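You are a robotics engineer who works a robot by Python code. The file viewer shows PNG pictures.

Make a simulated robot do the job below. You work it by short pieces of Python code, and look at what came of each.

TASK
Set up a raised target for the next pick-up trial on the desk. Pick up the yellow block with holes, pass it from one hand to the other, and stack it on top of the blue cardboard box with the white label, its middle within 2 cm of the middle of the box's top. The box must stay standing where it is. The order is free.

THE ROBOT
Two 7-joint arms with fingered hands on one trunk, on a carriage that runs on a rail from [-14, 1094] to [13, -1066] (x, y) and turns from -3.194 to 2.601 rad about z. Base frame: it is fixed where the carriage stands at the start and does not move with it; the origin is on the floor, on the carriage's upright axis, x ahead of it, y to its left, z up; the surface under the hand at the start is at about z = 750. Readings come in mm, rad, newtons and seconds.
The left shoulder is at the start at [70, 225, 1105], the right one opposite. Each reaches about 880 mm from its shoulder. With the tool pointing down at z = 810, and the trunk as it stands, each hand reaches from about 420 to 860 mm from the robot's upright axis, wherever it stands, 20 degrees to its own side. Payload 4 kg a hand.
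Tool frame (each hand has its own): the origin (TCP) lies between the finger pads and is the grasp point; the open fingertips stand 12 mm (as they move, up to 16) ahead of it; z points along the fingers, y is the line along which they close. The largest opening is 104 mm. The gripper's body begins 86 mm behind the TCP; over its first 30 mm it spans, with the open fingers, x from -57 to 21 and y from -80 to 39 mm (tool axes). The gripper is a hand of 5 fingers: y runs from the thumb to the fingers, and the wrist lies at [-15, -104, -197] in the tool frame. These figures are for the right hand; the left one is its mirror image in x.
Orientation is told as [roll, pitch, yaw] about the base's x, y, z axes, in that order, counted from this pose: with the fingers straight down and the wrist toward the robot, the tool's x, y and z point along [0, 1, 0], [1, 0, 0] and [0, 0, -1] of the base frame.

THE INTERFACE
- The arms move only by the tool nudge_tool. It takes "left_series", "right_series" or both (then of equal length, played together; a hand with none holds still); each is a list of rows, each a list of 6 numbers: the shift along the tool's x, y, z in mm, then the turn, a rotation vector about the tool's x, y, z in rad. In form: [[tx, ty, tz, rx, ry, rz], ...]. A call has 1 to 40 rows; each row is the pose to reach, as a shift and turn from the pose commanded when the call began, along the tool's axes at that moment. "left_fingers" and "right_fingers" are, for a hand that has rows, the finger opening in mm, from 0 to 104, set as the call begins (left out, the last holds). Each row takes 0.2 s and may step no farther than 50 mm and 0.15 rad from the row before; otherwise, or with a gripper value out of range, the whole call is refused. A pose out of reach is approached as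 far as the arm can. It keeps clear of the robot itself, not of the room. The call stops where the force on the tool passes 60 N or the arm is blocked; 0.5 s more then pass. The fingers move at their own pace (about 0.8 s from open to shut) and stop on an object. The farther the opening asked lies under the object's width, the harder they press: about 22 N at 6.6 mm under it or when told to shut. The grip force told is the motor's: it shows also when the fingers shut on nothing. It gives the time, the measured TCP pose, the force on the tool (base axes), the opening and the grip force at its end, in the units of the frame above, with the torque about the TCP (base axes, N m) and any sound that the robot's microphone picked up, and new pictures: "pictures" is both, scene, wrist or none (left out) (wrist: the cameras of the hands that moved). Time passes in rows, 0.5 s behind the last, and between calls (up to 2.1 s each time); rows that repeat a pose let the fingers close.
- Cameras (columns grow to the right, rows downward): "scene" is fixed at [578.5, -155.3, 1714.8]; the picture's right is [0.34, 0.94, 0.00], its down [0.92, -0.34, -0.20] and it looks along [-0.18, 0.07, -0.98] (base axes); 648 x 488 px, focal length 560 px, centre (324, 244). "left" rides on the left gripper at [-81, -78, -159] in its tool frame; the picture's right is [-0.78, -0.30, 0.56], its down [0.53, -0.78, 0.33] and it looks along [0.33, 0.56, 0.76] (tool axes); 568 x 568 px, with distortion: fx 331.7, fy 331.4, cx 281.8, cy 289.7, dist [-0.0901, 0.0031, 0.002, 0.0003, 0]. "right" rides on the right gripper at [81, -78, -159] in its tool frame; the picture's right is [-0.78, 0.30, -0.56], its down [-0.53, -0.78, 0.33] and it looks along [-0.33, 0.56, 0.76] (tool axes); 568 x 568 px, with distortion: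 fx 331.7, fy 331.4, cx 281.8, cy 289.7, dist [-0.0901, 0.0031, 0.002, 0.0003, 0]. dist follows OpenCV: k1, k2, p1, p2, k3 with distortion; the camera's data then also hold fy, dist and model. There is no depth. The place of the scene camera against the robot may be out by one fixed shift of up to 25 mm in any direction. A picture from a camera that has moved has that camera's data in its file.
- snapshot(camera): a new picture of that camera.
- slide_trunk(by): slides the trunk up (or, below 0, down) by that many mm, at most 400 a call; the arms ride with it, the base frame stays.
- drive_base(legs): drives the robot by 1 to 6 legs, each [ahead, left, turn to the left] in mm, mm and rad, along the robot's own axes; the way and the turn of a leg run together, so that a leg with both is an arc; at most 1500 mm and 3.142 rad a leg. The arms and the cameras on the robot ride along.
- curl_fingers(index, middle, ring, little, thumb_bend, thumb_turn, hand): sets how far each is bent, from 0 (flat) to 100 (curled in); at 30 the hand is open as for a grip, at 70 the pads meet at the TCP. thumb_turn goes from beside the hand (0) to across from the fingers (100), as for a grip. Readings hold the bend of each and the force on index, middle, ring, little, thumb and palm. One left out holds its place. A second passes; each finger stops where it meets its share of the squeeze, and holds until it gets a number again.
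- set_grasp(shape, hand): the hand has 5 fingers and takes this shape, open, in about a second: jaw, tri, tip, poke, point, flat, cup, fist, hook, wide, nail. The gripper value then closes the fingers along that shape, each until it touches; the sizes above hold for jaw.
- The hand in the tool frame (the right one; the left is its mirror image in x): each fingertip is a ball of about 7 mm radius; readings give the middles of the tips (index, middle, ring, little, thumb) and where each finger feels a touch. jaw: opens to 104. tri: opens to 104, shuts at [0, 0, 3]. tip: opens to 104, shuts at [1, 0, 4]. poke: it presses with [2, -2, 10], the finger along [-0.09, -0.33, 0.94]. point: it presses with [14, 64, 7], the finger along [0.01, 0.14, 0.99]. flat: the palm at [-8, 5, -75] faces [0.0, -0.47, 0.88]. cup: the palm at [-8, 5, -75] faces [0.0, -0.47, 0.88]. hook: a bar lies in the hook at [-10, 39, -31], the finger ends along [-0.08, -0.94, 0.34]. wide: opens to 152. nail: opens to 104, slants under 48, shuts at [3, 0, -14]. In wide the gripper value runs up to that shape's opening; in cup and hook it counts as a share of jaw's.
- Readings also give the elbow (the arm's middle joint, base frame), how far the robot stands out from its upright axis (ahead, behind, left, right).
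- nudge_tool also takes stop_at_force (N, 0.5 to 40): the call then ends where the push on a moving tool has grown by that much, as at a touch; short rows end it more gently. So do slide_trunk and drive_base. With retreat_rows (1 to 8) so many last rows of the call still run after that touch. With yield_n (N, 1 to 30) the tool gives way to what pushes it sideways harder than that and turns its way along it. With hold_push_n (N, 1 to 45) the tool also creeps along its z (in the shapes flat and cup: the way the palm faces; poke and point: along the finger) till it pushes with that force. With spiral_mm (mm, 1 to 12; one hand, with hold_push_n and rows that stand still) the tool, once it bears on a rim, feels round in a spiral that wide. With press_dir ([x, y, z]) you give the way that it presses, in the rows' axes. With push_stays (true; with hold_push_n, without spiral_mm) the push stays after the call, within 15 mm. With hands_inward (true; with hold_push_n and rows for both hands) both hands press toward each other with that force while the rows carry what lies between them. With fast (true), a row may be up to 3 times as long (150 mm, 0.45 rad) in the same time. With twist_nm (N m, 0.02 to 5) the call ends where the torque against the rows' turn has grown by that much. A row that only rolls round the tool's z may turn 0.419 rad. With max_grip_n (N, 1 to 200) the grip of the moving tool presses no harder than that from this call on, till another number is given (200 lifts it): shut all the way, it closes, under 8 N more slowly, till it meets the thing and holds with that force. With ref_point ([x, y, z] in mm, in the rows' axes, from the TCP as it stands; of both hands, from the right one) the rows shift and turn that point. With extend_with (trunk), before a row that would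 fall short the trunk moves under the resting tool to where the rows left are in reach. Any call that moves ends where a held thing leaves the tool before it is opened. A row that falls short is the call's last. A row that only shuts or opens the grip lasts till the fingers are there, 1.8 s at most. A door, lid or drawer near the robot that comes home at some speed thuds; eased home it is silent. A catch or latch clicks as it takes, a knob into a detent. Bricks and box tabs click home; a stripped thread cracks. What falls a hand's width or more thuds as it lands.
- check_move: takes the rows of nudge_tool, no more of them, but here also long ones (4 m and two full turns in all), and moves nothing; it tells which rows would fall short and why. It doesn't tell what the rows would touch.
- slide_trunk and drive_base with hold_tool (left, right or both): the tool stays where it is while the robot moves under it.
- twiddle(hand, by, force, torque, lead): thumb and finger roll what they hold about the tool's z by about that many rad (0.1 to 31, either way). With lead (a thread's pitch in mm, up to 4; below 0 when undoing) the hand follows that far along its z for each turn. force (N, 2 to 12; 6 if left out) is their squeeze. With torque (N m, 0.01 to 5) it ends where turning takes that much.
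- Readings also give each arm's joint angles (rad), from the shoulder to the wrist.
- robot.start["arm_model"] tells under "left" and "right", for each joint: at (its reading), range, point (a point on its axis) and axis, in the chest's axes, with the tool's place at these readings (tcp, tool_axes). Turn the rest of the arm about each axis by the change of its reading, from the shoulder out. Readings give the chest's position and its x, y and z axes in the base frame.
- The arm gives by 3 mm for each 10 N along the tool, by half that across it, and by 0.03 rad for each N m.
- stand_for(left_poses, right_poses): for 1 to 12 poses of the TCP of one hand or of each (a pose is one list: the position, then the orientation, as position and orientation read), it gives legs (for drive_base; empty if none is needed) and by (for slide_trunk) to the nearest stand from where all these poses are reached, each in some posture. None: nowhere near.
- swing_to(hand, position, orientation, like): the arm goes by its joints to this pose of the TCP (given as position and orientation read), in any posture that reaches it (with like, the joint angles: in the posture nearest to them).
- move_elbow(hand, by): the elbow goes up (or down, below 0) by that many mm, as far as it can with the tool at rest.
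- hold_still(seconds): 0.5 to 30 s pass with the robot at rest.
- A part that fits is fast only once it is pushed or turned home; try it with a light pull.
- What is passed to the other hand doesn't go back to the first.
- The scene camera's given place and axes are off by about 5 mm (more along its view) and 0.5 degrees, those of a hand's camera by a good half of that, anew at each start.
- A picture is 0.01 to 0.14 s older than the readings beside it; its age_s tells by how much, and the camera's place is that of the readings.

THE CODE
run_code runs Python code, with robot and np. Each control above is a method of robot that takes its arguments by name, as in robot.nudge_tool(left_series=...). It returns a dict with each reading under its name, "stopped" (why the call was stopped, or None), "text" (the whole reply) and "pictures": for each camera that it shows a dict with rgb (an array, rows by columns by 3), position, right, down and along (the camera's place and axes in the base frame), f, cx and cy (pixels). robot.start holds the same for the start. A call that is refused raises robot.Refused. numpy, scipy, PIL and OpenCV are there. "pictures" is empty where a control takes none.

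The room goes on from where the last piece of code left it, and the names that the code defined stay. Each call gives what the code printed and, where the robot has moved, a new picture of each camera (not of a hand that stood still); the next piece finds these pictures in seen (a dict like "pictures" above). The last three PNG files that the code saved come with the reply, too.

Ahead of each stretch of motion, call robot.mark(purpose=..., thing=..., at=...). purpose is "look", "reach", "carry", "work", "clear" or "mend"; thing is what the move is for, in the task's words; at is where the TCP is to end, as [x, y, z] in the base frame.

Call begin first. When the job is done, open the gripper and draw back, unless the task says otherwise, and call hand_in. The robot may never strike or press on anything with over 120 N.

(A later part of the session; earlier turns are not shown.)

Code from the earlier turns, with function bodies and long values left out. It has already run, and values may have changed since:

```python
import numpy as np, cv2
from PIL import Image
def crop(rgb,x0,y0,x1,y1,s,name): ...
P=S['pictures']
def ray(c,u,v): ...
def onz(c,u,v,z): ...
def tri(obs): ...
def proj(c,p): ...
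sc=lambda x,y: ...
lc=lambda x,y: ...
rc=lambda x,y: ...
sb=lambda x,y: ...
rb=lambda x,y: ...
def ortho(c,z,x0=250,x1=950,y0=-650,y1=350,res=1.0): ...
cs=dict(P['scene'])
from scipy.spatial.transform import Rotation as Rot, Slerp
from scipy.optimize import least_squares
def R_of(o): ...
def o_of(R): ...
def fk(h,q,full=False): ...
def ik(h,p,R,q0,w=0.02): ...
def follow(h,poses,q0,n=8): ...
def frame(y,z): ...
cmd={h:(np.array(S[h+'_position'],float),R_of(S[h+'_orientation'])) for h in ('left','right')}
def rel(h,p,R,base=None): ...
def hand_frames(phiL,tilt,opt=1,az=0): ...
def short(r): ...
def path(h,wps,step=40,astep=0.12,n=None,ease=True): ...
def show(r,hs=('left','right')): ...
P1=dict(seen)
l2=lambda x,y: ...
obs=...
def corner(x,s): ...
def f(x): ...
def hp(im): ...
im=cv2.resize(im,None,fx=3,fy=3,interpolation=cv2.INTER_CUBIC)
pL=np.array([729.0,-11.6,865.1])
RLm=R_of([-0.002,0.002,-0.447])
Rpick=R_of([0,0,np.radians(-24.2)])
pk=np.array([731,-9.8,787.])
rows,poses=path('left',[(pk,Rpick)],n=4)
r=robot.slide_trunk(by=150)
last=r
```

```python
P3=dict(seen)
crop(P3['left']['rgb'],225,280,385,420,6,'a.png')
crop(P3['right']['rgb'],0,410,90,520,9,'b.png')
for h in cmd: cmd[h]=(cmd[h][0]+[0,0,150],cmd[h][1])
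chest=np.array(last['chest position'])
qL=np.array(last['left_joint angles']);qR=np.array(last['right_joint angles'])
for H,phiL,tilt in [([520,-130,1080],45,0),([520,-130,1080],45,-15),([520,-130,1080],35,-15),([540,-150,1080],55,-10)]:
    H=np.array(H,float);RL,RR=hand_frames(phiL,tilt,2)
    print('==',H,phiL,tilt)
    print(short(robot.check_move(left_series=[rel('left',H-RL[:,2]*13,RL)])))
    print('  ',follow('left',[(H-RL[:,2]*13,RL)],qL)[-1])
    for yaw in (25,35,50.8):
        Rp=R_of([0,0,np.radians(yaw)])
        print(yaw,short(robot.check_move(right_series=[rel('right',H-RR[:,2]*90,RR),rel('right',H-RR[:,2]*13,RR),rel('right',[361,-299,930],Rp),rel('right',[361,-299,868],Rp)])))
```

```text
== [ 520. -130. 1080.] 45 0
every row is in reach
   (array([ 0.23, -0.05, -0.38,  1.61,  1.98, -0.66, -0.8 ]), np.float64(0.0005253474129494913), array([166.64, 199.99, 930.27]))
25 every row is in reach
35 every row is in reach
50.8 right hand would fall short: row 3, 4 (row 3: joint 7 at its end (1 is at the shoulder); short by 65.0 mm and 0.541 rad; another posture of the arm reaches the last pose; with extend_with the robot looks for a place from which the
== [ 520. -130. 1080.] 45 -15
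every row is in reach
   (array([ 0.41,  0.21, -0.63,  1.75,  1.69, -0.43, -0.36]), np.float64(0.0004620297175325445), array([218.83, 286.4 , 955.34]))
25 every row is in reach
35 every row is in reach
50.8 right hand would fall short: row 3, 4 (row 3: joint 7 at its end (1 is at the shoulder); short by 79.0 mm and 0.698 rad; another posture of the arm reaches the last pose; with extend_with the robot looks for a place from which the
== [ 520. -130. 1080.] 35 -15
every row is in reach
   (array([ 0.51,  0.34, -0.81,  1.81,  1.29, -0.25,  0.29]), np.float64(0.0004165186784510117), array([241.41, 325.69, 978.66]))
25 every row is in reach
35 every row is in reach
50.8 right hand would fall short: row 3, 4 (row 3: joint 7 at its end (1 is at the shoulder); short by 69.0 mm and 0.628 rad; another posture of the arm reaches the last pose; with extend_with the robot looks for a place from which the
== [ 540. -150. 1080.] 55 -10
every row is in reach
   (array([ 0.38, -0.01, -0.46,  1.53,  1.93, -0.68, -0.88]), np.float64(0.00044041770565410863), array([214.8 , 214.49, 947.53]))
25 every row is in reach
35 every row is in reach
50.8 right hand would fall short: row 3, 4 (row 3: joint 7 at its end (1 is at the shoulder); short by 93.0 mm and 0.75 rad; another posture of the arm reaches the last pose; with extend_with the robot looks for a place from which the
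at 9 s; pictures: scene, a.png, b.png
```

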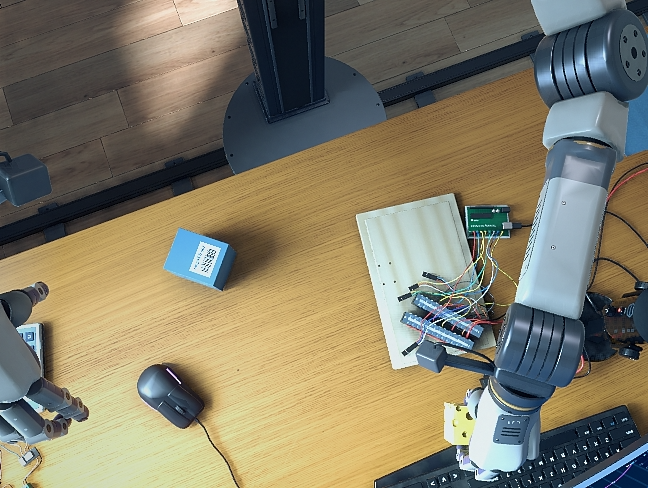

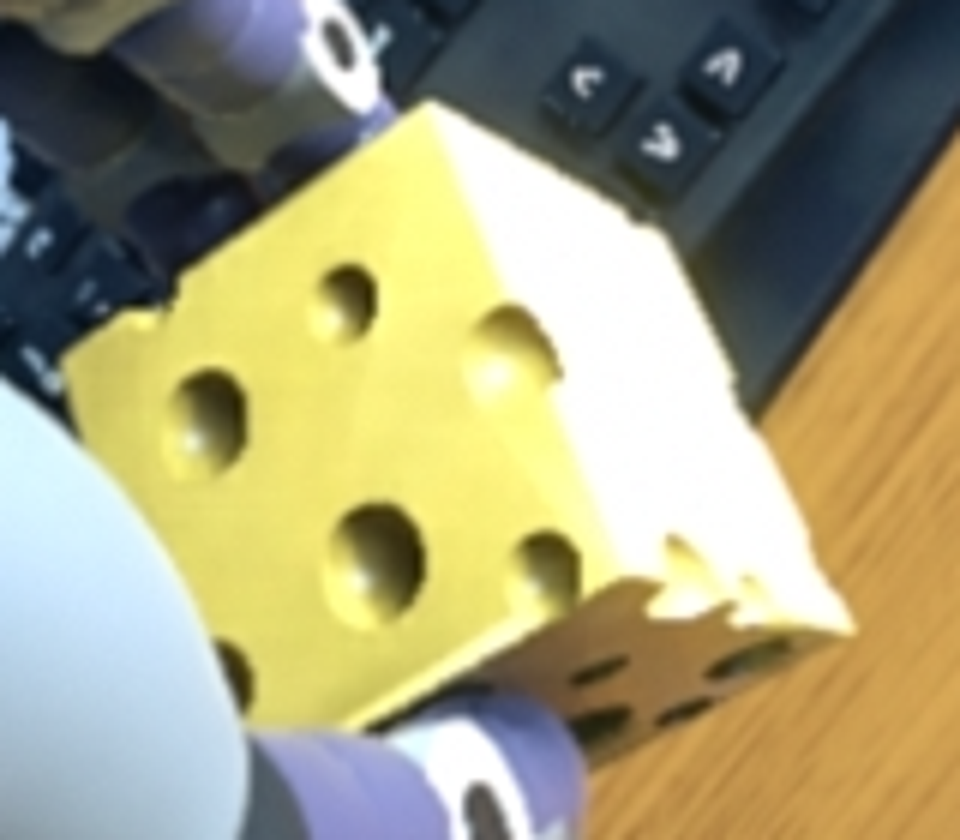

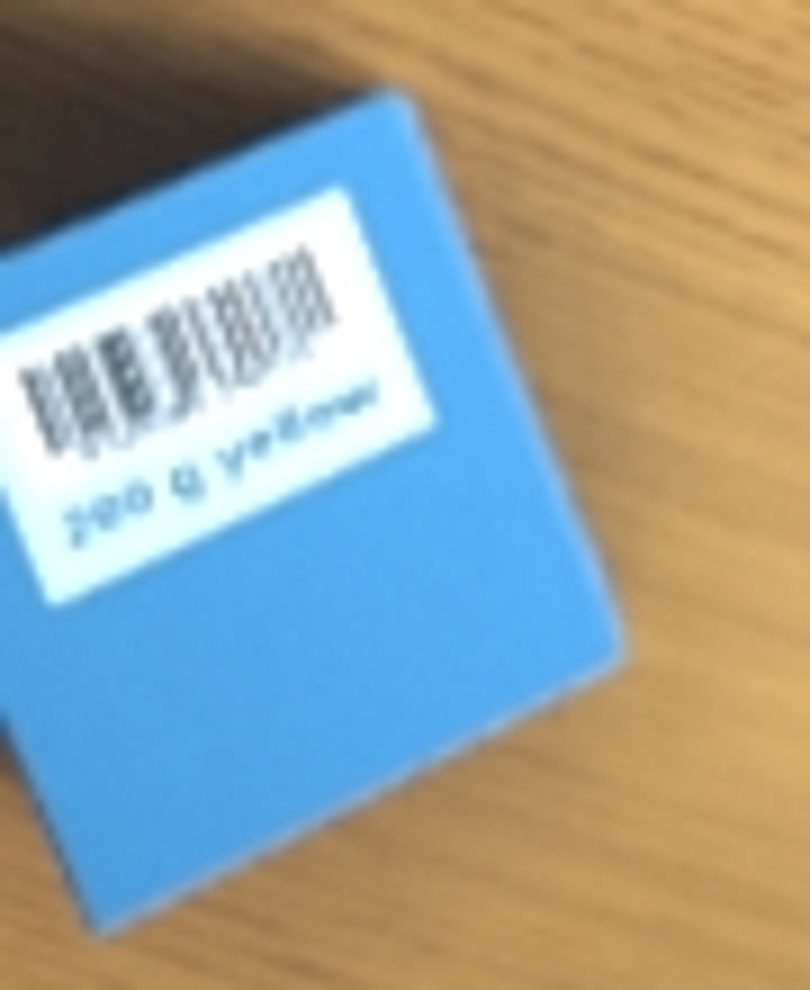

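```python
l3=lambda x,y:(225+x/6-.5,280+y/6-.5)
def fit_cube(c,pts,p,R,size=49,x0=(0,0,13,0,0,0)):
    def f(x):
        Rc=Rot.from_rotvec(x[3:6]).as_matrix()
        return np.concatenate([proj(c,p+R@(x[:3]+Rc@(np.array(s)*size/2)))[0]-uv for uv,s in pts])
    r=least_squares(f,x0);return r.x[:3],np.degrees(r.x[3:]),np.abs(r.fun).max()
pL=np.array(last['left_position']);RLm=R_of(last['left_orientation'])
pts=[(l3(58,360),(1,1,-1)),(l3(430,98),(-1,1,-1)),(l3(625,573),(-1,-1,-1)),(l3(857,630),(-1,-1,1)),(l3(666,232),(-1,1,1))]
for s in (48,49,50): print(s,fit_cube(P3['left'],pts,pL,RLm,s))
r3=lambda x,y:(x/9-.5,410+y/9-.5)
for z in (828,833,838):
    C=np.array([onz(P3['right'],*r3(*p),z) for p in [(393,87),(626,657),(97,938)]]);print(z,C,(C[0]+C[2])/2)
```

```text
48 (array([-2.57, -6.43,  9.95]), array([ 0.09, -1.67, -0.64]), np.float64(0.4005715204531839))
49 (array([-0.91, -4.92, 13.48]), array([ 0.09, -1.67, -0.64]), np.float64(0.4005715028687291))
50 (array([ 0.75, -3.41, 17.  ]), array([ 0.09, -1.67, -0.64]), np.float64(0.40057136089865253))
828 [[ 417.14 -288.54  828.  ]
 [ 363.96 -354.36  828.  ]
 [ 309.61 -311.24  828.  ]] [ 363.37 -299.89  828.  ]
833 [[ 417.12 -288.71  833.  ]
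 [ 364.46 -353.89  833.  ]
 [ 310.64 -311.18  833.  ]] [ 363.88 -299.95  833.  ]
838 [[ 417.11 -288.87  838.  ]
 [ 364.96 -353.41  838.  ]
 [ 311.67 -311.13  838.  ]] [ 364.39 -300.    838.  ]
at 9 s; pictures: none, as the robot has not moved
```

```python
H=np.array([520,-130,1080.]);RL,RR=hand_frames(45,-10,2)
cL=np.array([-1,-2,13.])
pLh=H-RL@cL; pRpre=H-RR[:,2]*80
rowsL,posesL=path('left',[(pLh,RL)]);rowsR,posesR=path('right',[(pRpre,RR)])
n=max(len(rowsL),len(rowsR))
rowsL,posesL=path('left',[(pLh,RL)],n=n);rowsR,posesR=path('right',[(pRpre,RR)],n=n)
c=robot.check_move(left_series=rowsL,right_series=rowsR);print(n,c['text'])
if 'short' not in c['text']:
    robot.mark(purpose='carry',thing='yellow block with holes, to the pass between the hands',at=pLh.round().tolist())
    robot.set_grasp(shape='tri',hand='right')
    r=robot.nudge_tool(left_series=rowsL,right_series=rowsR,right_fingers=84)
    cmd['left']=posesL[-1];cmd['right']=posesR[-1];last=r;print(r['text'])
    print(pLh,o_of(RL),pRpre,o_of(RR))
```

```text
18 every row is in reach
left fingertips at the last pose, as now bent (base frame): [[535.0, -126.0, 1108.0], [548.0, -124.0, 1095.0], [537.0, -49.0, 1075.0], [544.0, -43.0, 1066.0], [500.0, -117.0, 1061.0]]
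right fingertips at the last pose, as now bent (base frame): [[565.0, -199.0, 1030.0], [554.0, -196.0, 1018.0], [542.0, -198.0, 1005.0], [530.0, -215.0, 993.0], [478.0, -214.0, 1107.0]]
t: 13.5
left_position: [579.9, -88.1, 1043.6]
left_orientation: [-0.887, -0.595, -0.373]
left_force: [-0.6, -0.1, -0.5]
left_ft_torque: [-0.04, -0.05, -0.03]
left_width: 14.8
left_grasp_force: 0.0
left_shape: tri
left_bend: [65.0, 65.0, 95.0, 96.0, 64.0, 100.0]
left_finger forces: [0.0, 0.1, 0.1, 0.0, 0.1, 0.0]
left_fingertips: [[-8.4, 13.8, 3.7], [9.0, 14.7, 4.2], [25.2, -6.5, -55.7], [36.3, -8.5, -61.9], [0.1, -14.8, 2.6]]
left_joint angles: [0.637, 0.363, -0.791, 1.658, 1.293, -0.431, 0.136]
left_elbow: [272.2, 334.1, 1002.9]
right_position: [514.1, -256.2, 1096.8]
right_orientation: [1.22, 0.612, -0.055]
right_force: [0.1, -0.3, -0.4]
right_ft_torque: [-0.03, -0.01, 0.0]
right_width: 82.9
right_grasp_force: 0.0
right_shape: tri
right_bend: [38.0, 38.0, 95.0, 96.0, 39.0, 98.0]
right_finger forces: [0.1, 0.0, 0.0, 0.0, 0.1, 0.1]
right_fingertips: [[9.0, 49.1, 4.1], [-9.3, 48.8, 3.9], [-24.8, -8.3, -54.9], [-37.2, -8.0, -62.6], [-0.5, -50.6, 3.1]]
right_joint angles: [0.496, 1.215, -0.421, 1.81, -1.169, 1.033, -2.073]
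right_elbow: [147.0, -542.5, 1154.9]
left joints allow a turn about the tool's z of: [0.0, 0.0]
right joints allow a turn about the tool's z of: [2.094, -0.873]
trunk travel left (down, up): [-750.0, 190.0]
robot x, y, heading: [2.1, 0.6, -0.002]
stands out: [632.0, 228.0, 1316.0, 1287.0]
chest position: [1.1, -0.3, 1255.3]
chest axes: [[1.0, 0.0, -0.0004], [0.0, 1.0, -0.0003], [0.0004, 0.0003, 1.0]]
heard: thud
stopped in row 15 (left hand): the held thing left the tool; the commanded pose is now the measured one
[ 522.12 -117.32 1082.95] [-1.33 -0.77 -0.17] [ 520.   -208.78 1066.11] [1.82 0.77 0.17]
at 14 s; pictures: scene, right, left
```

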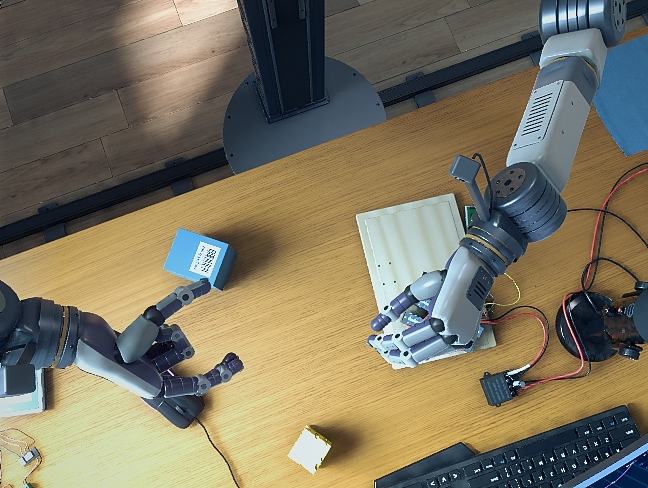

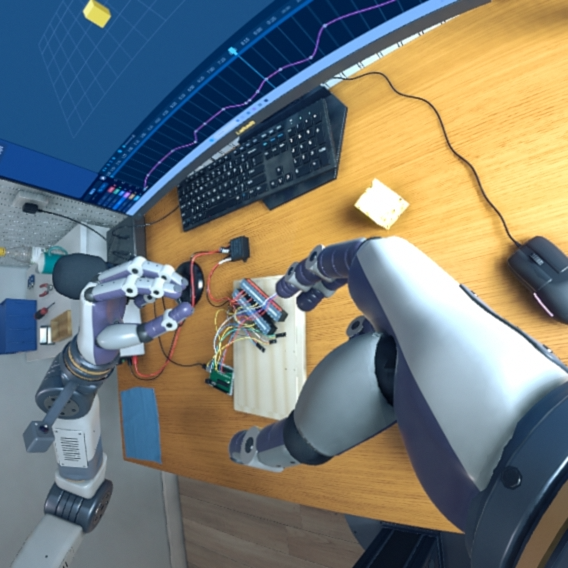

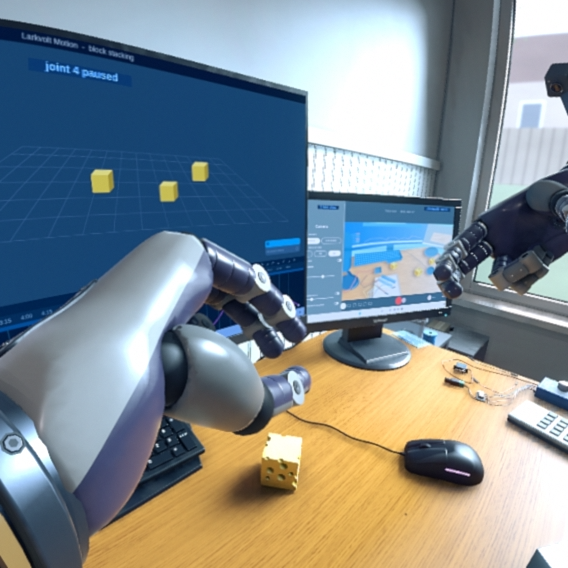

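```python
P4=dict(seen)
for h in cmd: cmd[h]=(np.array(last[h+'_position'],float),R_of(last[h+'_orientation']))
crop(P4['scene']['rgb'],275,412,350,487,12,'a.png')
crop(P4['left']['rgb'],245,422,320,502,12,'b.png')
crop(P4['right']['rgb'],345,168,420,238,12,'c.png')
print(tri([(P4['left'],282,461),(P4['right'],382,204),(cs,311,449)]))
```

```text
(array([ 708.17, -227.61,  770.2 ]), [np.float64(1.8193227513976253), np.float64(2.09498976459399), np.float64(2.875854569752811)])
at 14 s; pictures: a.png, b.png, c.png
```

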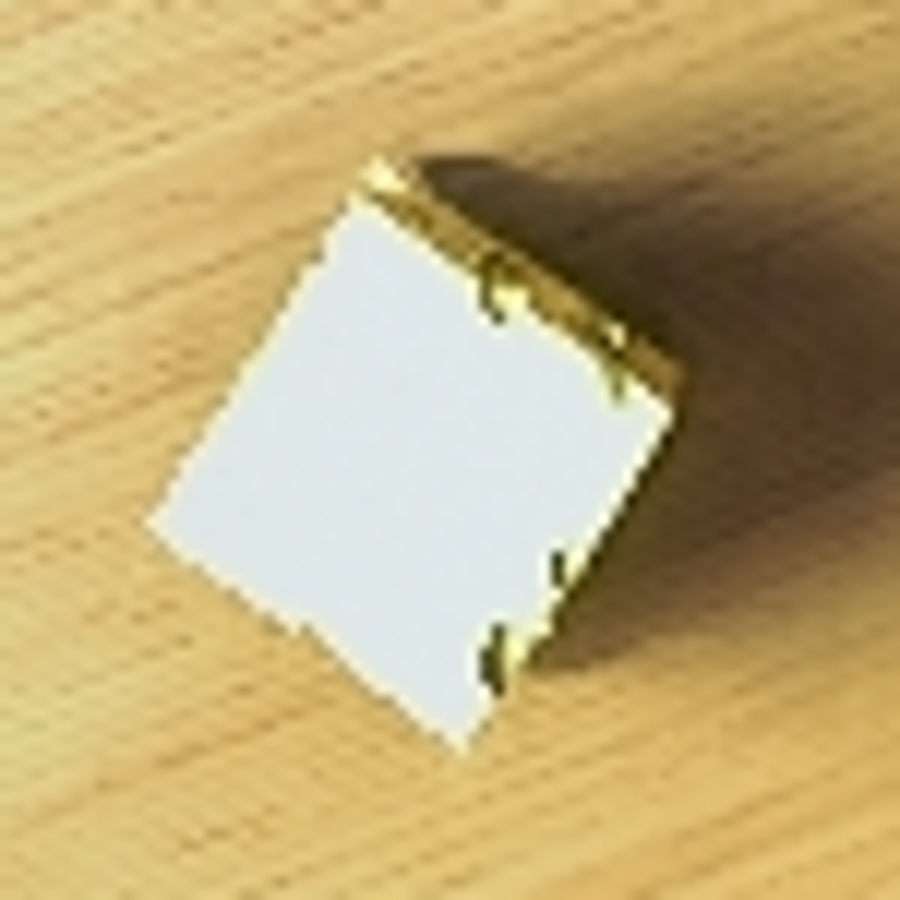

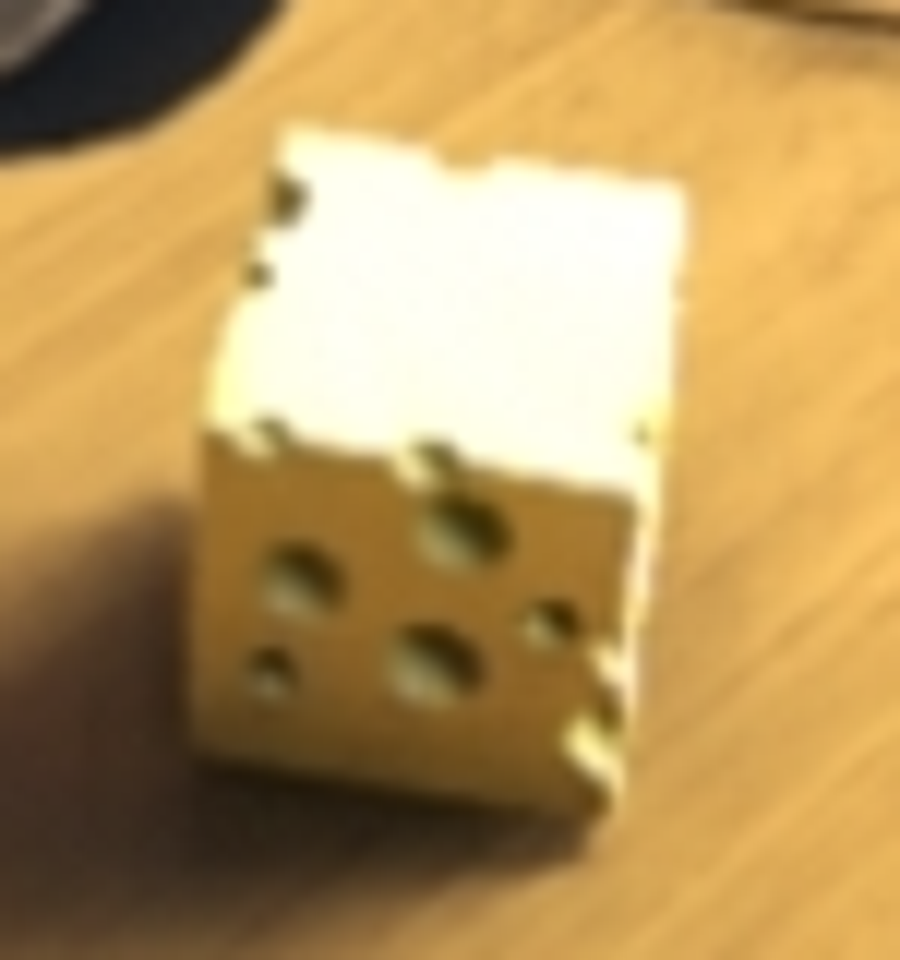

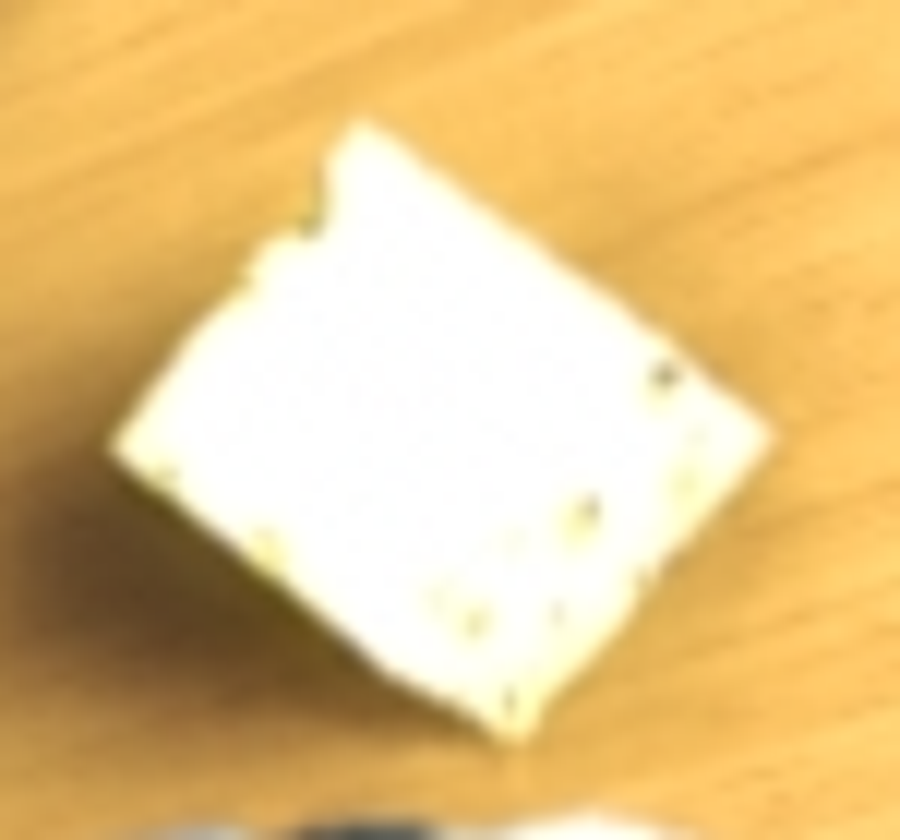

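```python
s4=lambda x,y:(275+x/12-.5,412+y/12-.5)
l4=lambda x,y:(245+x/12-.5,422+y/12-.5)
C=np.array([onz(cs,*s4(*p),799) for p in [(355,195),(677,413),(463,755),(148,523)]]);print(C,C.mean(0),[np.linalg.norm(C[i]-C[(i+1)%4]) for i in range(4)])
print([np.degrees(np.arctan2(*(C[(i+1)%4]-C[i])[1::-1])) for i in range(4)])
C2=np.array([onz(P4['left'],*l4(*p),799) for p in [(637,495),(203,428),(280,120),(688,185)]]);print(C2,C2.mean(0))
print([np.degrees(np.arctan2(*(C2[(i+1)%4]-C2[i])[1::-1])) for i in range(4)])
d=np.abs(P4['scene']['rgb'].astype(int)-P['scene']['rgb'].astype(int)).max(2)
Image.fromarray(np.clip(d*3,0,255).astype(np.uint8)).resize((1296,976)).save('a.png')
qL=np.array(last['left_joint angles']);qR=np.array(last['right_joint angles'])
blk=C.mean(0)
Rp2=R_of([0,0,np.radians(-54)])
try:
    st=robot.stand_for(left_poses=[[*map(float,blk[:2]),777,0,0,float(np.radians(-54))],[*map(float,blk[:2]),870,0,0,float(np.radians(-54))]]);print(st['text'])
except Exception as e: print(e)
for dy in (-200,-260,-320):
    chest=np.array(last['chest position'])+[3,dy,0]
    print('dy',dy)
    for yaw in (-54,36):
        Ry=R_of([0,0,np.radians(yaw)])
        o=follow('left',[(np.r_[blk[:2],870],Ry),(np.r_[blk[:2],777],Ry)],qL);print('  L',yaw,o[-1])
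    Hh=np.array([520,-130+dy,1080.])
    o2=follow('right',[(Hh-RR[:,2]*5,RR)],qR)
    for yaw in (20,35,50.8):
        Ry=R_of([0,0,np.radians(yaw)])
        o3=follow('right',[(np.array([362,-299,930.]),Ry),(np.array([362,-299,860.]),Ry)],o2[-1][0]);print('  R',yaw,o3[0][:2],o3[1])
```

```text
[[ 671.02 -227.76  799.  ]
 [ 710.85 -197.7   799.  ]
 [ 740.58 -237.98  799.  ]
 [ 700.   -266.58  799.  ]] [ 705.61 -232.51  799.  ] [np.float64(49.899693473468865), np.float64(50.069634116361456), np.float64(49.64788194723955), np.float64(48.448186349148)]
[np.float64(37.04229009616233), np.float64(-53.56615491500232), np.float64(-144.82676860304167), np.float64(126.74252719241824)]
[[ 674.06 -218.51  799.  ]
 [ 712.11 -189.99  799.  ]
 [ 742.77 -228.58  799.  ]
 [ 702.65 -257.29  799.  ]] [ 707.9  -223.59  799.  ]
[np.float64(36.851845652758286), np.float64(-51.52991178049998), np.float64(-144.41294127813887), np.float64(126.40200403299933)]
legs: [[1.9, -154.6, 0.0], [0.0, 0.0, -0.524]]
by: -100.0
dy -200
  L -54 (array([ 1.08, -0.2 , -0.99,  0.12,  1.4 , -0.69, -0.97]), np.float64(0.044987242987288366), array([ 370.87,  -59.33, 1110.86]))
  L 36 (array([ 1.08, -0.35, -1.57,  0.22,  0.57, -1.02,  1.6 ]), np.float64(0.14899476459413566), array([ 349.83, -111.09, 1108.57]))
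  R 20 (array([ 0.62,  0.78, -1.17,  2.46, -2.77,  1.53, -2.1 ]), np.float64(0.10848877577647617)) (array([ 1.38,  0.7 , -2.15,  2.34, -2.81,  1.22, -1.46]), np.float64(0.15399104056735705), array([ 339.05, -630.25, 1193.66]))
  R 35 (array([ 0.56,  0.87, -1.06,  2.46, -2.63,  1.32, -2.4 ]), np.float64(0.044819023921805735)) (array([ 0.27,  0.81, -0.96,  2.34, -2.81,  1.19, -2.54]), np.float64(0.0076585248763198655), array([ 151.86, -660.56, 1021.61]))
  R 50.8 (array([ 0.52,  0.91, -0.97,  2.43, -2.42,  1.19, -2.75]), np.float64(0.00012635436838386328)) (array([ 0.4 ,  0.89, -1.04,  2.29, -2.57,  1.02, -2.8 ]), np.float64(1.2934039244382351e-05), array([ 171.67, -679.66, 1050.88]))
dy -260
  L -54 (array([ 1.02,  0.01, -1.02,  0.4 ,  1.38, -0.76, -0.88]), np.float64(0.00021296479536084753), array([ 369.3 ,  -50.51, 1086.13]))
  L 36 (array([ 0.93, -0.27, -0.66,  0.39, -0.27, -1.11,  1.38]), np.float64(0.0001635705131772109), array([ 343.13, -139.01, 1074.03]))
  R 20 (array([ 0.86,  0.61, -1.45,  2.42, -2.81,  1.62, -1.87]), np.float64(0.0005238345497834037)) (array([ 1.69,  0.17, -2.5 ,  2.29, -2.81,  1.19, -0.84]), np.float64(0.016397498582361506), array([ 410.84, -529.64, 1280.67]))
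  R 35 (array([ 0.7 ,  0.66, -1.24,  2.42, -2.73,  1.46, -2.27]), np.float64(0.0001411532450358324)) (array([ 1.03,  0.69, -1.77,  2.27, -2.81,  1.18, -1.94]), np.float64(0.06560766449352358), array([ 308.09, -686.14, 1110.68]))
  R 50.8 (array([ 0.66,  0.71, -1.14,  2.38, -2.53,  1.3 , -2.61]), np.float64(0.00012614898509216656)) (array([ 0.54,  0.72, -1.22,  2.25, -2.68,  1.12, -2.65]), np.float64(1.2313232454570926e-05), array([ 218.25, -696.05, 1029.9 ]))
dy -320
  L -54 (array([ 0.99,  0.15, -1.  ,  0.52,  1.41, -0.81, -0.91]), np.float64(0.00011102119558065477), array([ 362.56,  -62.65, 1077.21]))
  L 36 (array([ 0.82, -0.1 , -0.66,  0.68, -0.21, -1.19,  1.28]), np.float64(3.9830711869577e-05), array([ 330.68, -141.66, 1036.18]))
  R 20 (array([ 0.91,  0.39, -1.5 ,  2.31, -2.81,  1.71, -1.8 ]), np.float64(0.00021325346018133062)) (array([ 1.22,  0.34, -1.99,  2.18, -2.81,  1.44, -1.4 ]), np.float64(0.0001788706502360375), array([ 378.01, -640.25, 1134.37]))
  R 35 (array([ 0.81,  0.46, -1.37,  2.32, -2.76,  1.54, -2.15]), np.float64(0.0001219691472424038)) (array([ 1.31,  0.39, -2.06,  2.19, -2.81,  1.19, -1.56]), np.float64(0.002932709331050165), array([ 382.57, -657.25, 1164.09]))
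  R 50.8 (array([ 0.78,  0.52, -1.29,  2.29, -2.6 ,  1.37, -2.48]), np.float64(0.00011467215671579808)) (array([ 0.67,  0.55, -1.36,  2.17, -2.74,  1.19, -2.51]), np.float64(1.1096899169854393e-05), array([ 263.59, -704.93, 1021.6 ]))
at 14 s; pictures: scene, left, a.png
```

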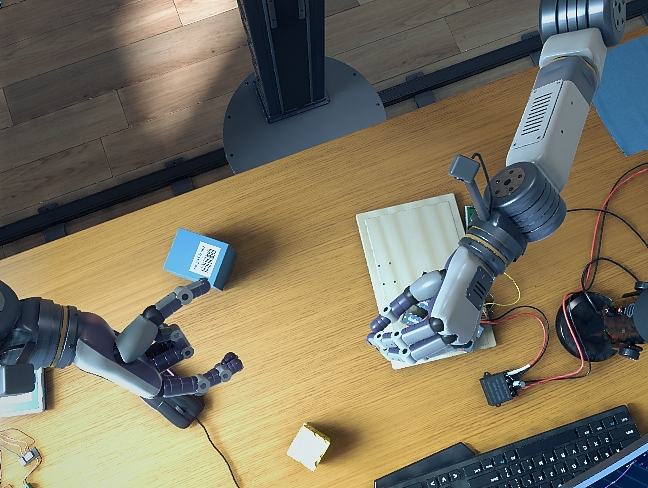

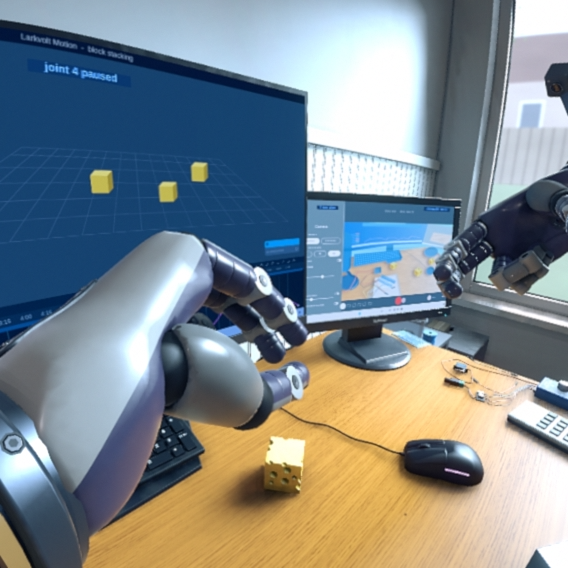

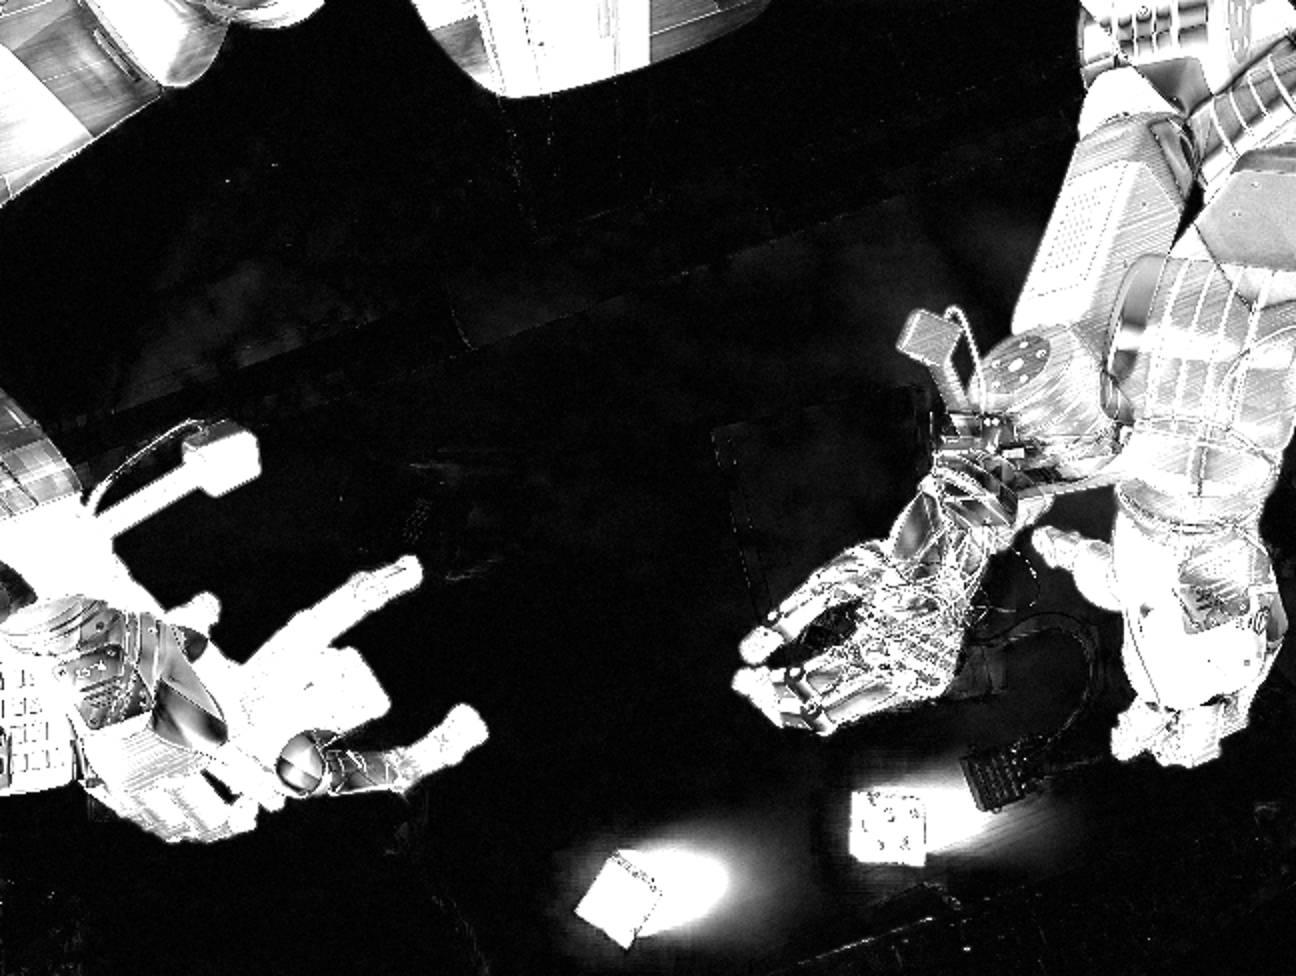

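```python
P5=dict(seen)
crop(P5['scene']['rgb'],275,412,350,487,12,'a.png')
crop(P5['left']['rgb'],245,422,320,502,12,'b.png')
dy=-330
chest=np.array(last['chest position'])+[4,dy,0]
Ry=R_of([0,0,np.radians(-54)])
qp=follow('left',[(np.r_[blk[:2],870],Ry),(np.r_[blk[:2],777],Ry),(np.r_[blk[:2],850]-[15,-15,0],Ry)],qL);print(qp)
for Hh,phi,tl in [([560,-300,1040],45,-10),([560,-330,1040],45,-20),([560,-330,1040],35,-20),([560,-330,1040],55,-20),([540,-340,1060],45,-30)]:
    Hh=np.array(Hh,float);A,B=hand_frames(phi,tl,2)
    o=follow('left',[(Hh-A[:,2]*4,A)],qp[-1][0]);o2=follow('right',[(Hh-B[:,2]*4,B)],qR)
    Rz=R_of([0,0,np.radians(50.8)])
    o3=follow('right',[(np.array([362,-299,930.]),Rz),(np.array([362,-299,860.]),Rz)],o2[-1][0])
    print(Hh,phi,tl,'\n L',o[-1],'\n R',o2[-1],'\n P',o3[-1])
```

```text
[(array([ 1.04,  0.33, -1.04,  0.9 ,  1.33, -0.95, -0.61]), np.float64(0.00014671642769229051), array([ 363.37,  -13.05, 1099.14])), (array([ 0.98,  0.17, -1.  ,  0.54,  1.41, -0.82, -0.91]), np.float64(0.00010069040132120852), array([ 361.58,  -64.45, 1075.71])), (array([ 0.99,  0.38, -1.04,  0.96,  1.32, -0.92, -0.61]), np.float64(9.593231477972506e-05), array([ 350.06,    3.76, 1086.49]))]
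[ 560. -300. 1040.] 45 -10 
 L (array([ 0.31,  0.35, -0.34,  1.56,  2.23, -0.78, -0.8 ]), np.float64(5.7241476423564624e-05), array([191.76,   4.31, 954.68])) 
 R (array([ 0.56,  0.56, -0.77,  1.79, -1.79,  0.6 , -1.39]), np.float64(8.185535935467423e-05), array([ 243.43, -723.09, 1011.34])) 
 P (array([ 0.8 ,  0.53, -1.5 ,  2.16, -2.74,  1.16, -2.38]), np.float64(1.0745537028412253e-05), array([ 293.03, -709.36, 1043.7 ]))
[ 560. -330. 1040.] 45 -20 
 L (array([ 0.4 ,  0.42, -0.48,  1.65,  2.03, -0.64, -0.62]), np.float64(5.716546993115904e-05), array([212.58,  24.85, 972.19])) 
 R (array([ 0.45,  0.57, -0.69,  1.73, -1.38,  0.53, -1.77]), np.float64(3.880123544188428e-05), array([ 217.31, -727.98,  998.48])) 
 P (array([ 0.72,  0.52, -1.42,  2.16, -2.74,  1.19, -2.45]), np.float64(1.0846750683083578e-05), array([ 278.48, -707.34, 1028.31]))
[ 560. -330. 1040.] 35 -20 
 L (array([ 0.41,  0.49, -0.56,  1.72,  1.89, -0.5 , -0.3 ]), np.float64(6.217299325441353e-05), array([212.88,  46.41, 983.28])) 
 R (array([ 0.51,  0.59, -0.72,  1.71, -1.36,  0.63, -1.61]), np.float64(4.137928416608395e-05), array([ 230.57, -733.87, 1010.47])) 
 P (array([ 0.75,  0.52, -1.45,  2.16, -2.74,  1.18, -2.43]), np.float64(1.0805766668530614e-05), array([ 284.06, -708.27, 1034.08]))
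[ 560. -330. 1040.] 55 -20 
 L (array([ 0.41,  0.37, -0.43,  1.56,  2.12, -0.78, -0.87]), np.float64(5.605401406491375e-05), array([218.69,   8.81, 968.33])) 
 R (array([ 0.39,  0.53, -0.64,  1.73, -1.36,  0.46, -1.99]), np.float64(7.030366993064851e-05), array([ 202.81, -715.76,  983.37])) 
 P (array([ 0.68,  0.52, -1.38,  2.16, -2.75,  1.2 , -2.49]), np.float64(1.0916673612972624e-05), array([ 270.61, -705.7 , 1020.44]))
[ 540. -340. 1060.] 45 -30 
 L (array([ 0.52,  0.58, -0.65,  1.82,  1.73, -0.52, -0.23]), np.float64(7.665905696940668e-05), array([ 233.27,   70.06, 1009.89])) 
 R (array([ 0.33,  0.54, -0.59,  1.76, -1.15,  0.53, -1.96]), np.float64(5.0681565117572365e-05), array([ 188.17, -719.25,  979.  ])) 
 P (array([ 0.67,  0.51, -1.37,  2.16, -2.75,  1.21, -2.5 ]), np.float64(1.0952444753675685e-05), array([ 267.5 , -704.95, 1017.42]))
at 14 s; pictures: a.png, b.png
```

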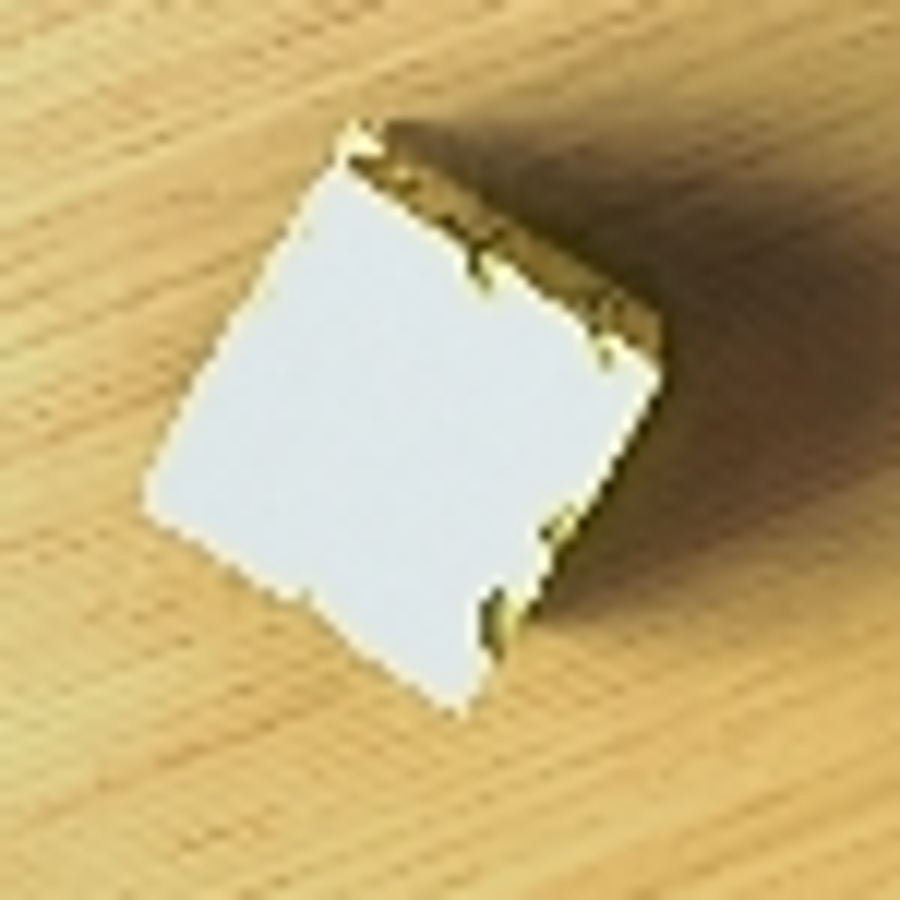

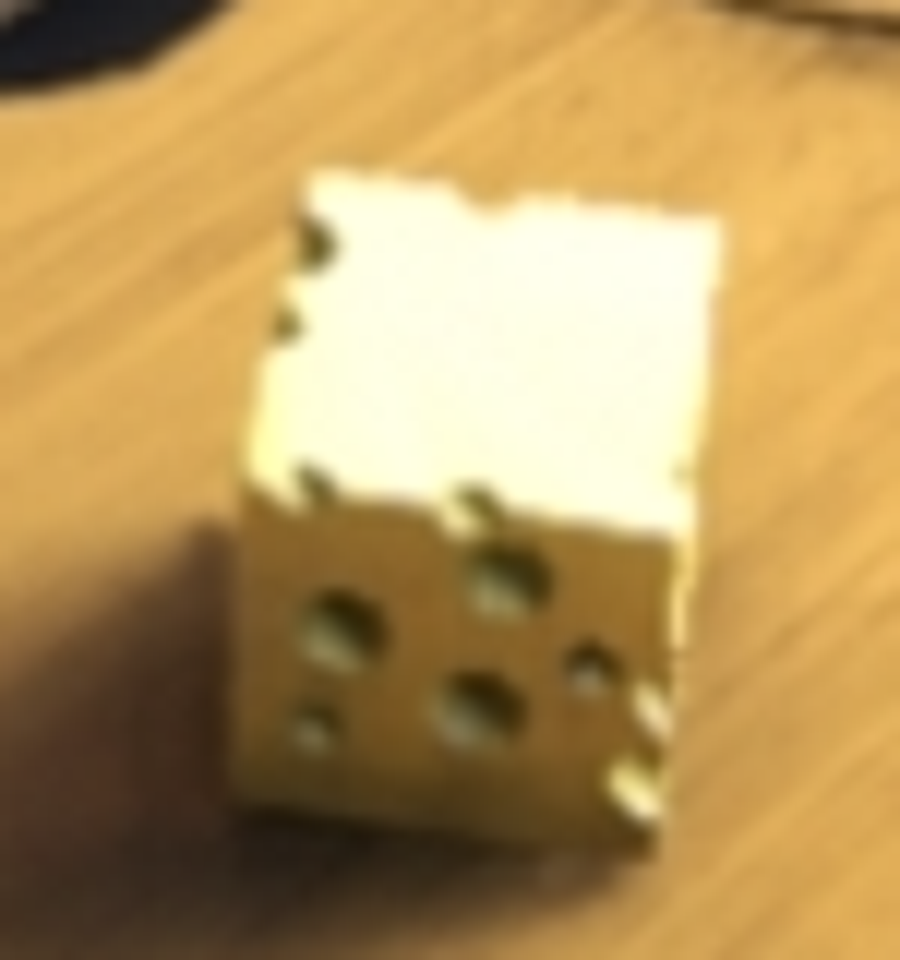

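```python
C=np.array([onz(cs,*s4(*p),799) for p in [(335,160),(667,372),(460,720),(135,505)]]);blk=C.mean(0)
print(blk,[np.degrees(np.arctan2(*(C[(i+1)%4]-C[i])[1::-1])) for i in range(4)])
C2=np.array([onz(P5['left'],*l4(*p),799) for p in [(685,537),(240,480),(305,168),(725,220)]]);print(C2.mean(0),[np.degrees(np.arctan2(*(C2[(i+1)%4]-C2[i])[1::-1])) for i in range(4)])
robot.mark(purpose='mend',thing='yellow block with holes (fell on the desk)',at=[round(blk[0]),round(blk[1]),778])
r=robot.drive_base(legs=[[4,-330,0]]);last=r;print(r['text'])
for h in cmd: cmd[h]=(np.array(last[h+'_position'],float),R_of(last[h+'_orientation']))
Rpick=R_of([0,0,np.radians(-52.5)])
hov=np.r_[blk[:2],850]
rows,poses=path('left',[(np.r_[blk[:2]+[-20,-25],925],Slerp([0,1],Rot.from_matrix([cmd['left'][1],Rpick]))(0.8).as_matrix()),(hov,Rpick)])
c=robot.check_move(left_series=rows+[rel('left',np.r_[blk[:2],777],Rpick)]);print(len(rows),c['text'])
```

```text
[ 701.36 -232.56  799.  ] [np.float64(38.527836892868336), np.float64(-52.20939953797842), np.float64(-142.03656494187186), np.float64(129.00285736263461)]
[ 700.29 -222.65  799.  ] [np.float64(38.72835264922665), np.float64(-50.37954645656056), np.float64(-141.5943967783876), np.float64(127.37111583086904)]
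t: 16.5
left_position: [582.9, -418.1, 1044.8]
left_orientation: [-0.883, -0.595, -0.37]
left_force: [0.4, -1.1, -0.8]
left_ft_torque: [-0.03, -0.02, 0.06]
left_width: 0.0
left_grasp_force: 13.6
left_shape: tri
left_bend: [71.0, 71.0, 100.0, 100.0, 71.0, 100.0]
left_finger forces: [0.0, 0.1, 0.0, 0.0, 0.0, 0.1]
left_fingertips: [[-8.2, 3.8, 2.0], [9.6, 2.0, 3.7], [24.7, -3.8, -65.9], [37.5, -5.3, -69.6], [0.6, -2.3, 2.2]]
left_joint angles: [0.637, 0.363, -0.791, 1.66, 1.288, -0.433, 0.14]
left_elbow: [277.3, 4.5, 1004.1]
right_position: [517.3, -584.1, 1097.8]
right_orientation: [1.22, 0.61, -0.051]
right_force: [0.3, -0.7, 0.9]
right_ft_torque: [0.0, 0.0, -0.01]
right_width: 82.9
right_grasp_force: 0.1
right_shape: tri
right_bend: [38.0, 38.0, 95.0, 96.0, 39.0, 98.0]
right_finger forces: [0.1, 0.1, 0.0, 0.1, 0.0, 0.1]
right_fingertips: [[9.0, 49.1, 4.1], [-9.3, 48.8, 3.9], [-24.8, -8.3, -54.9], [-37.2, -8.0, -62.6], [-0.5, -50.6, 3.1]]
right_joint angles: [0.496, 1.215, -0.421, 1.81, -1.169, 1.033, -2.073]
right_elbow: [152.1, -869.0, 1152.5]
trunk travel left (down, up): [-751.0, 189.0]
robot x, y, heading: [3.0, -329.9, 0.007]
stands out: [632.0, 228.0, 1644.0, 958.0]
chest position: [5.0, -331.1, 1255.5]
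chest axes: [[1.0, 0.0031, -0.0002], [-0.0031, 1.0, 0.0008], [0.0002, -0.0008, 1.0]]
12 every row is in reach
left fingertips at the last pose, as now bent (base frame): [[698.0, -240.0, 773.0], [710.0, -228.0, 773.0], [719.0, -213.0, 842.0], [728.0, -205.0, 846.0], [700.0, -229.0, 774.0]]
at 16 s; pictures: scene, right, left
```

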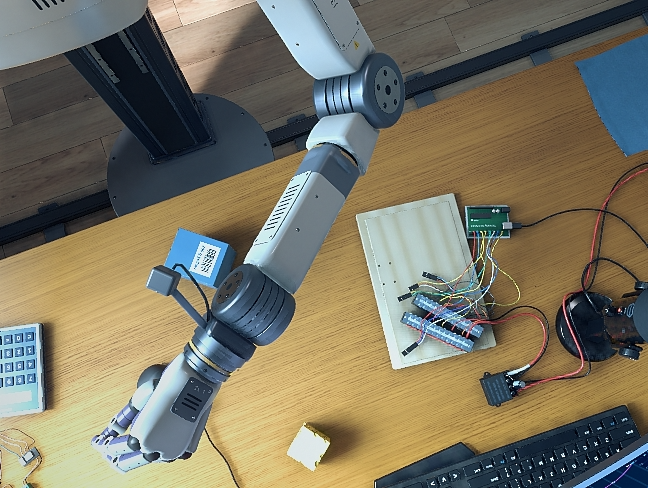

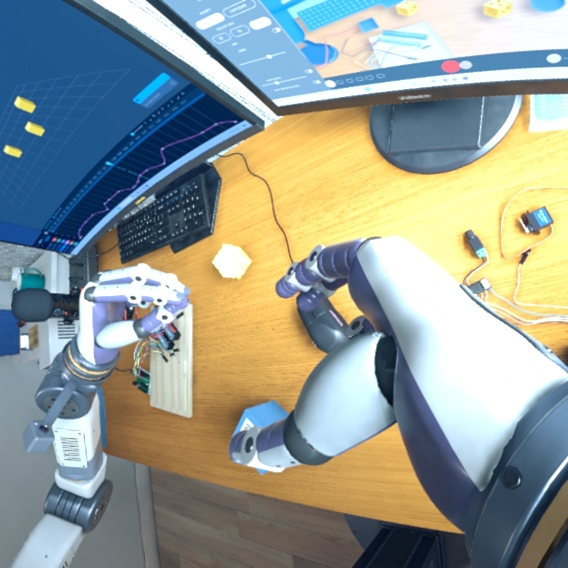

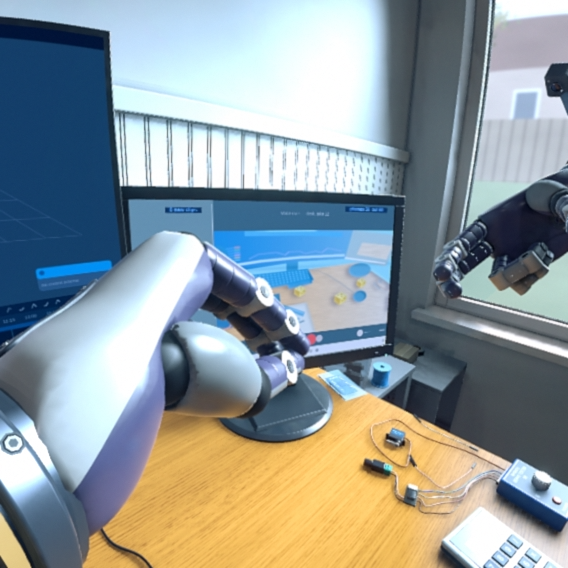

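```python
robot.mark(purpose='mend',thing='yellow block with holes (pick it up again)',at=[round(blk[0]),round(blk[1]),778])
r=robot.nudge_tool(left_series=rows,left_fingers=82);cmd['left']=poses[-1];last=r;show(r,['left']);print(cmd['left'][0],o_of(cmd['left'][1]))
```

```text
t 19.3 stopped None
  left position [701.2, -230.9, 849.3]
  left orientation [-0.001, -0.001, -0.916]
  left force [0.5, -0.1, 0.4]
  left ft_torque [-0.01, 0.04, 0.0]
  left width 80.9
  left grasp_force 0.1
  left finger forces [0.1, 0.0, 0.0, 0.0, 0.1, 0.0]
  left fingertips [[-8.9, 48.0, 3.6], [9.0, 47.5, 4.2], [25.0, -6.3, -54.7], [37.2, -8.1, -62.0], [-0.2, -49.5, 3.6]]
  left joint angles [1.009, 0.305, -1.026, 0.873, 1.3, -0.913, -0.609]
  left elbow [358.0, -18.6, 1088.8]
 chest [3.3, -330.1, 1255.8]
[ 701.36 -232.56  850.  ] [ 0.    0.   -0.92]
at 19 s; pictures: scene, left
```

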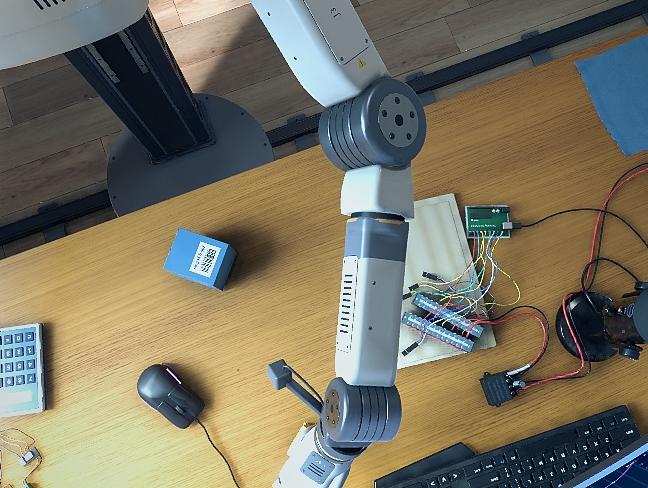

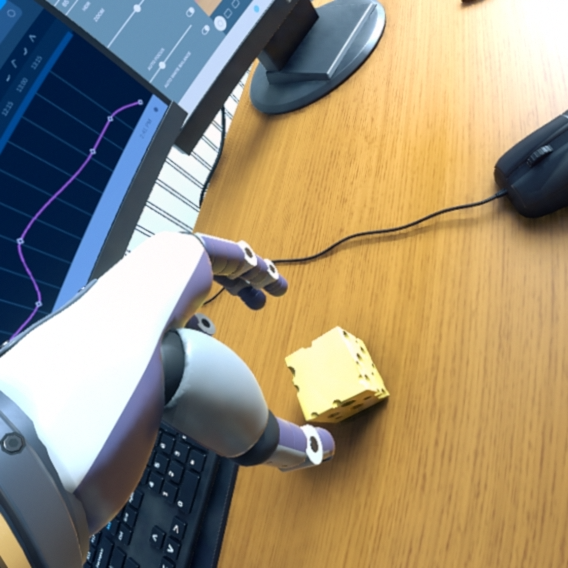

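```python
P6=dict(seen)
crop(P6['left']['rgb'],275,315,395,435,8,'a.png')
```

```text
at 19 s; pictures: a.png
```

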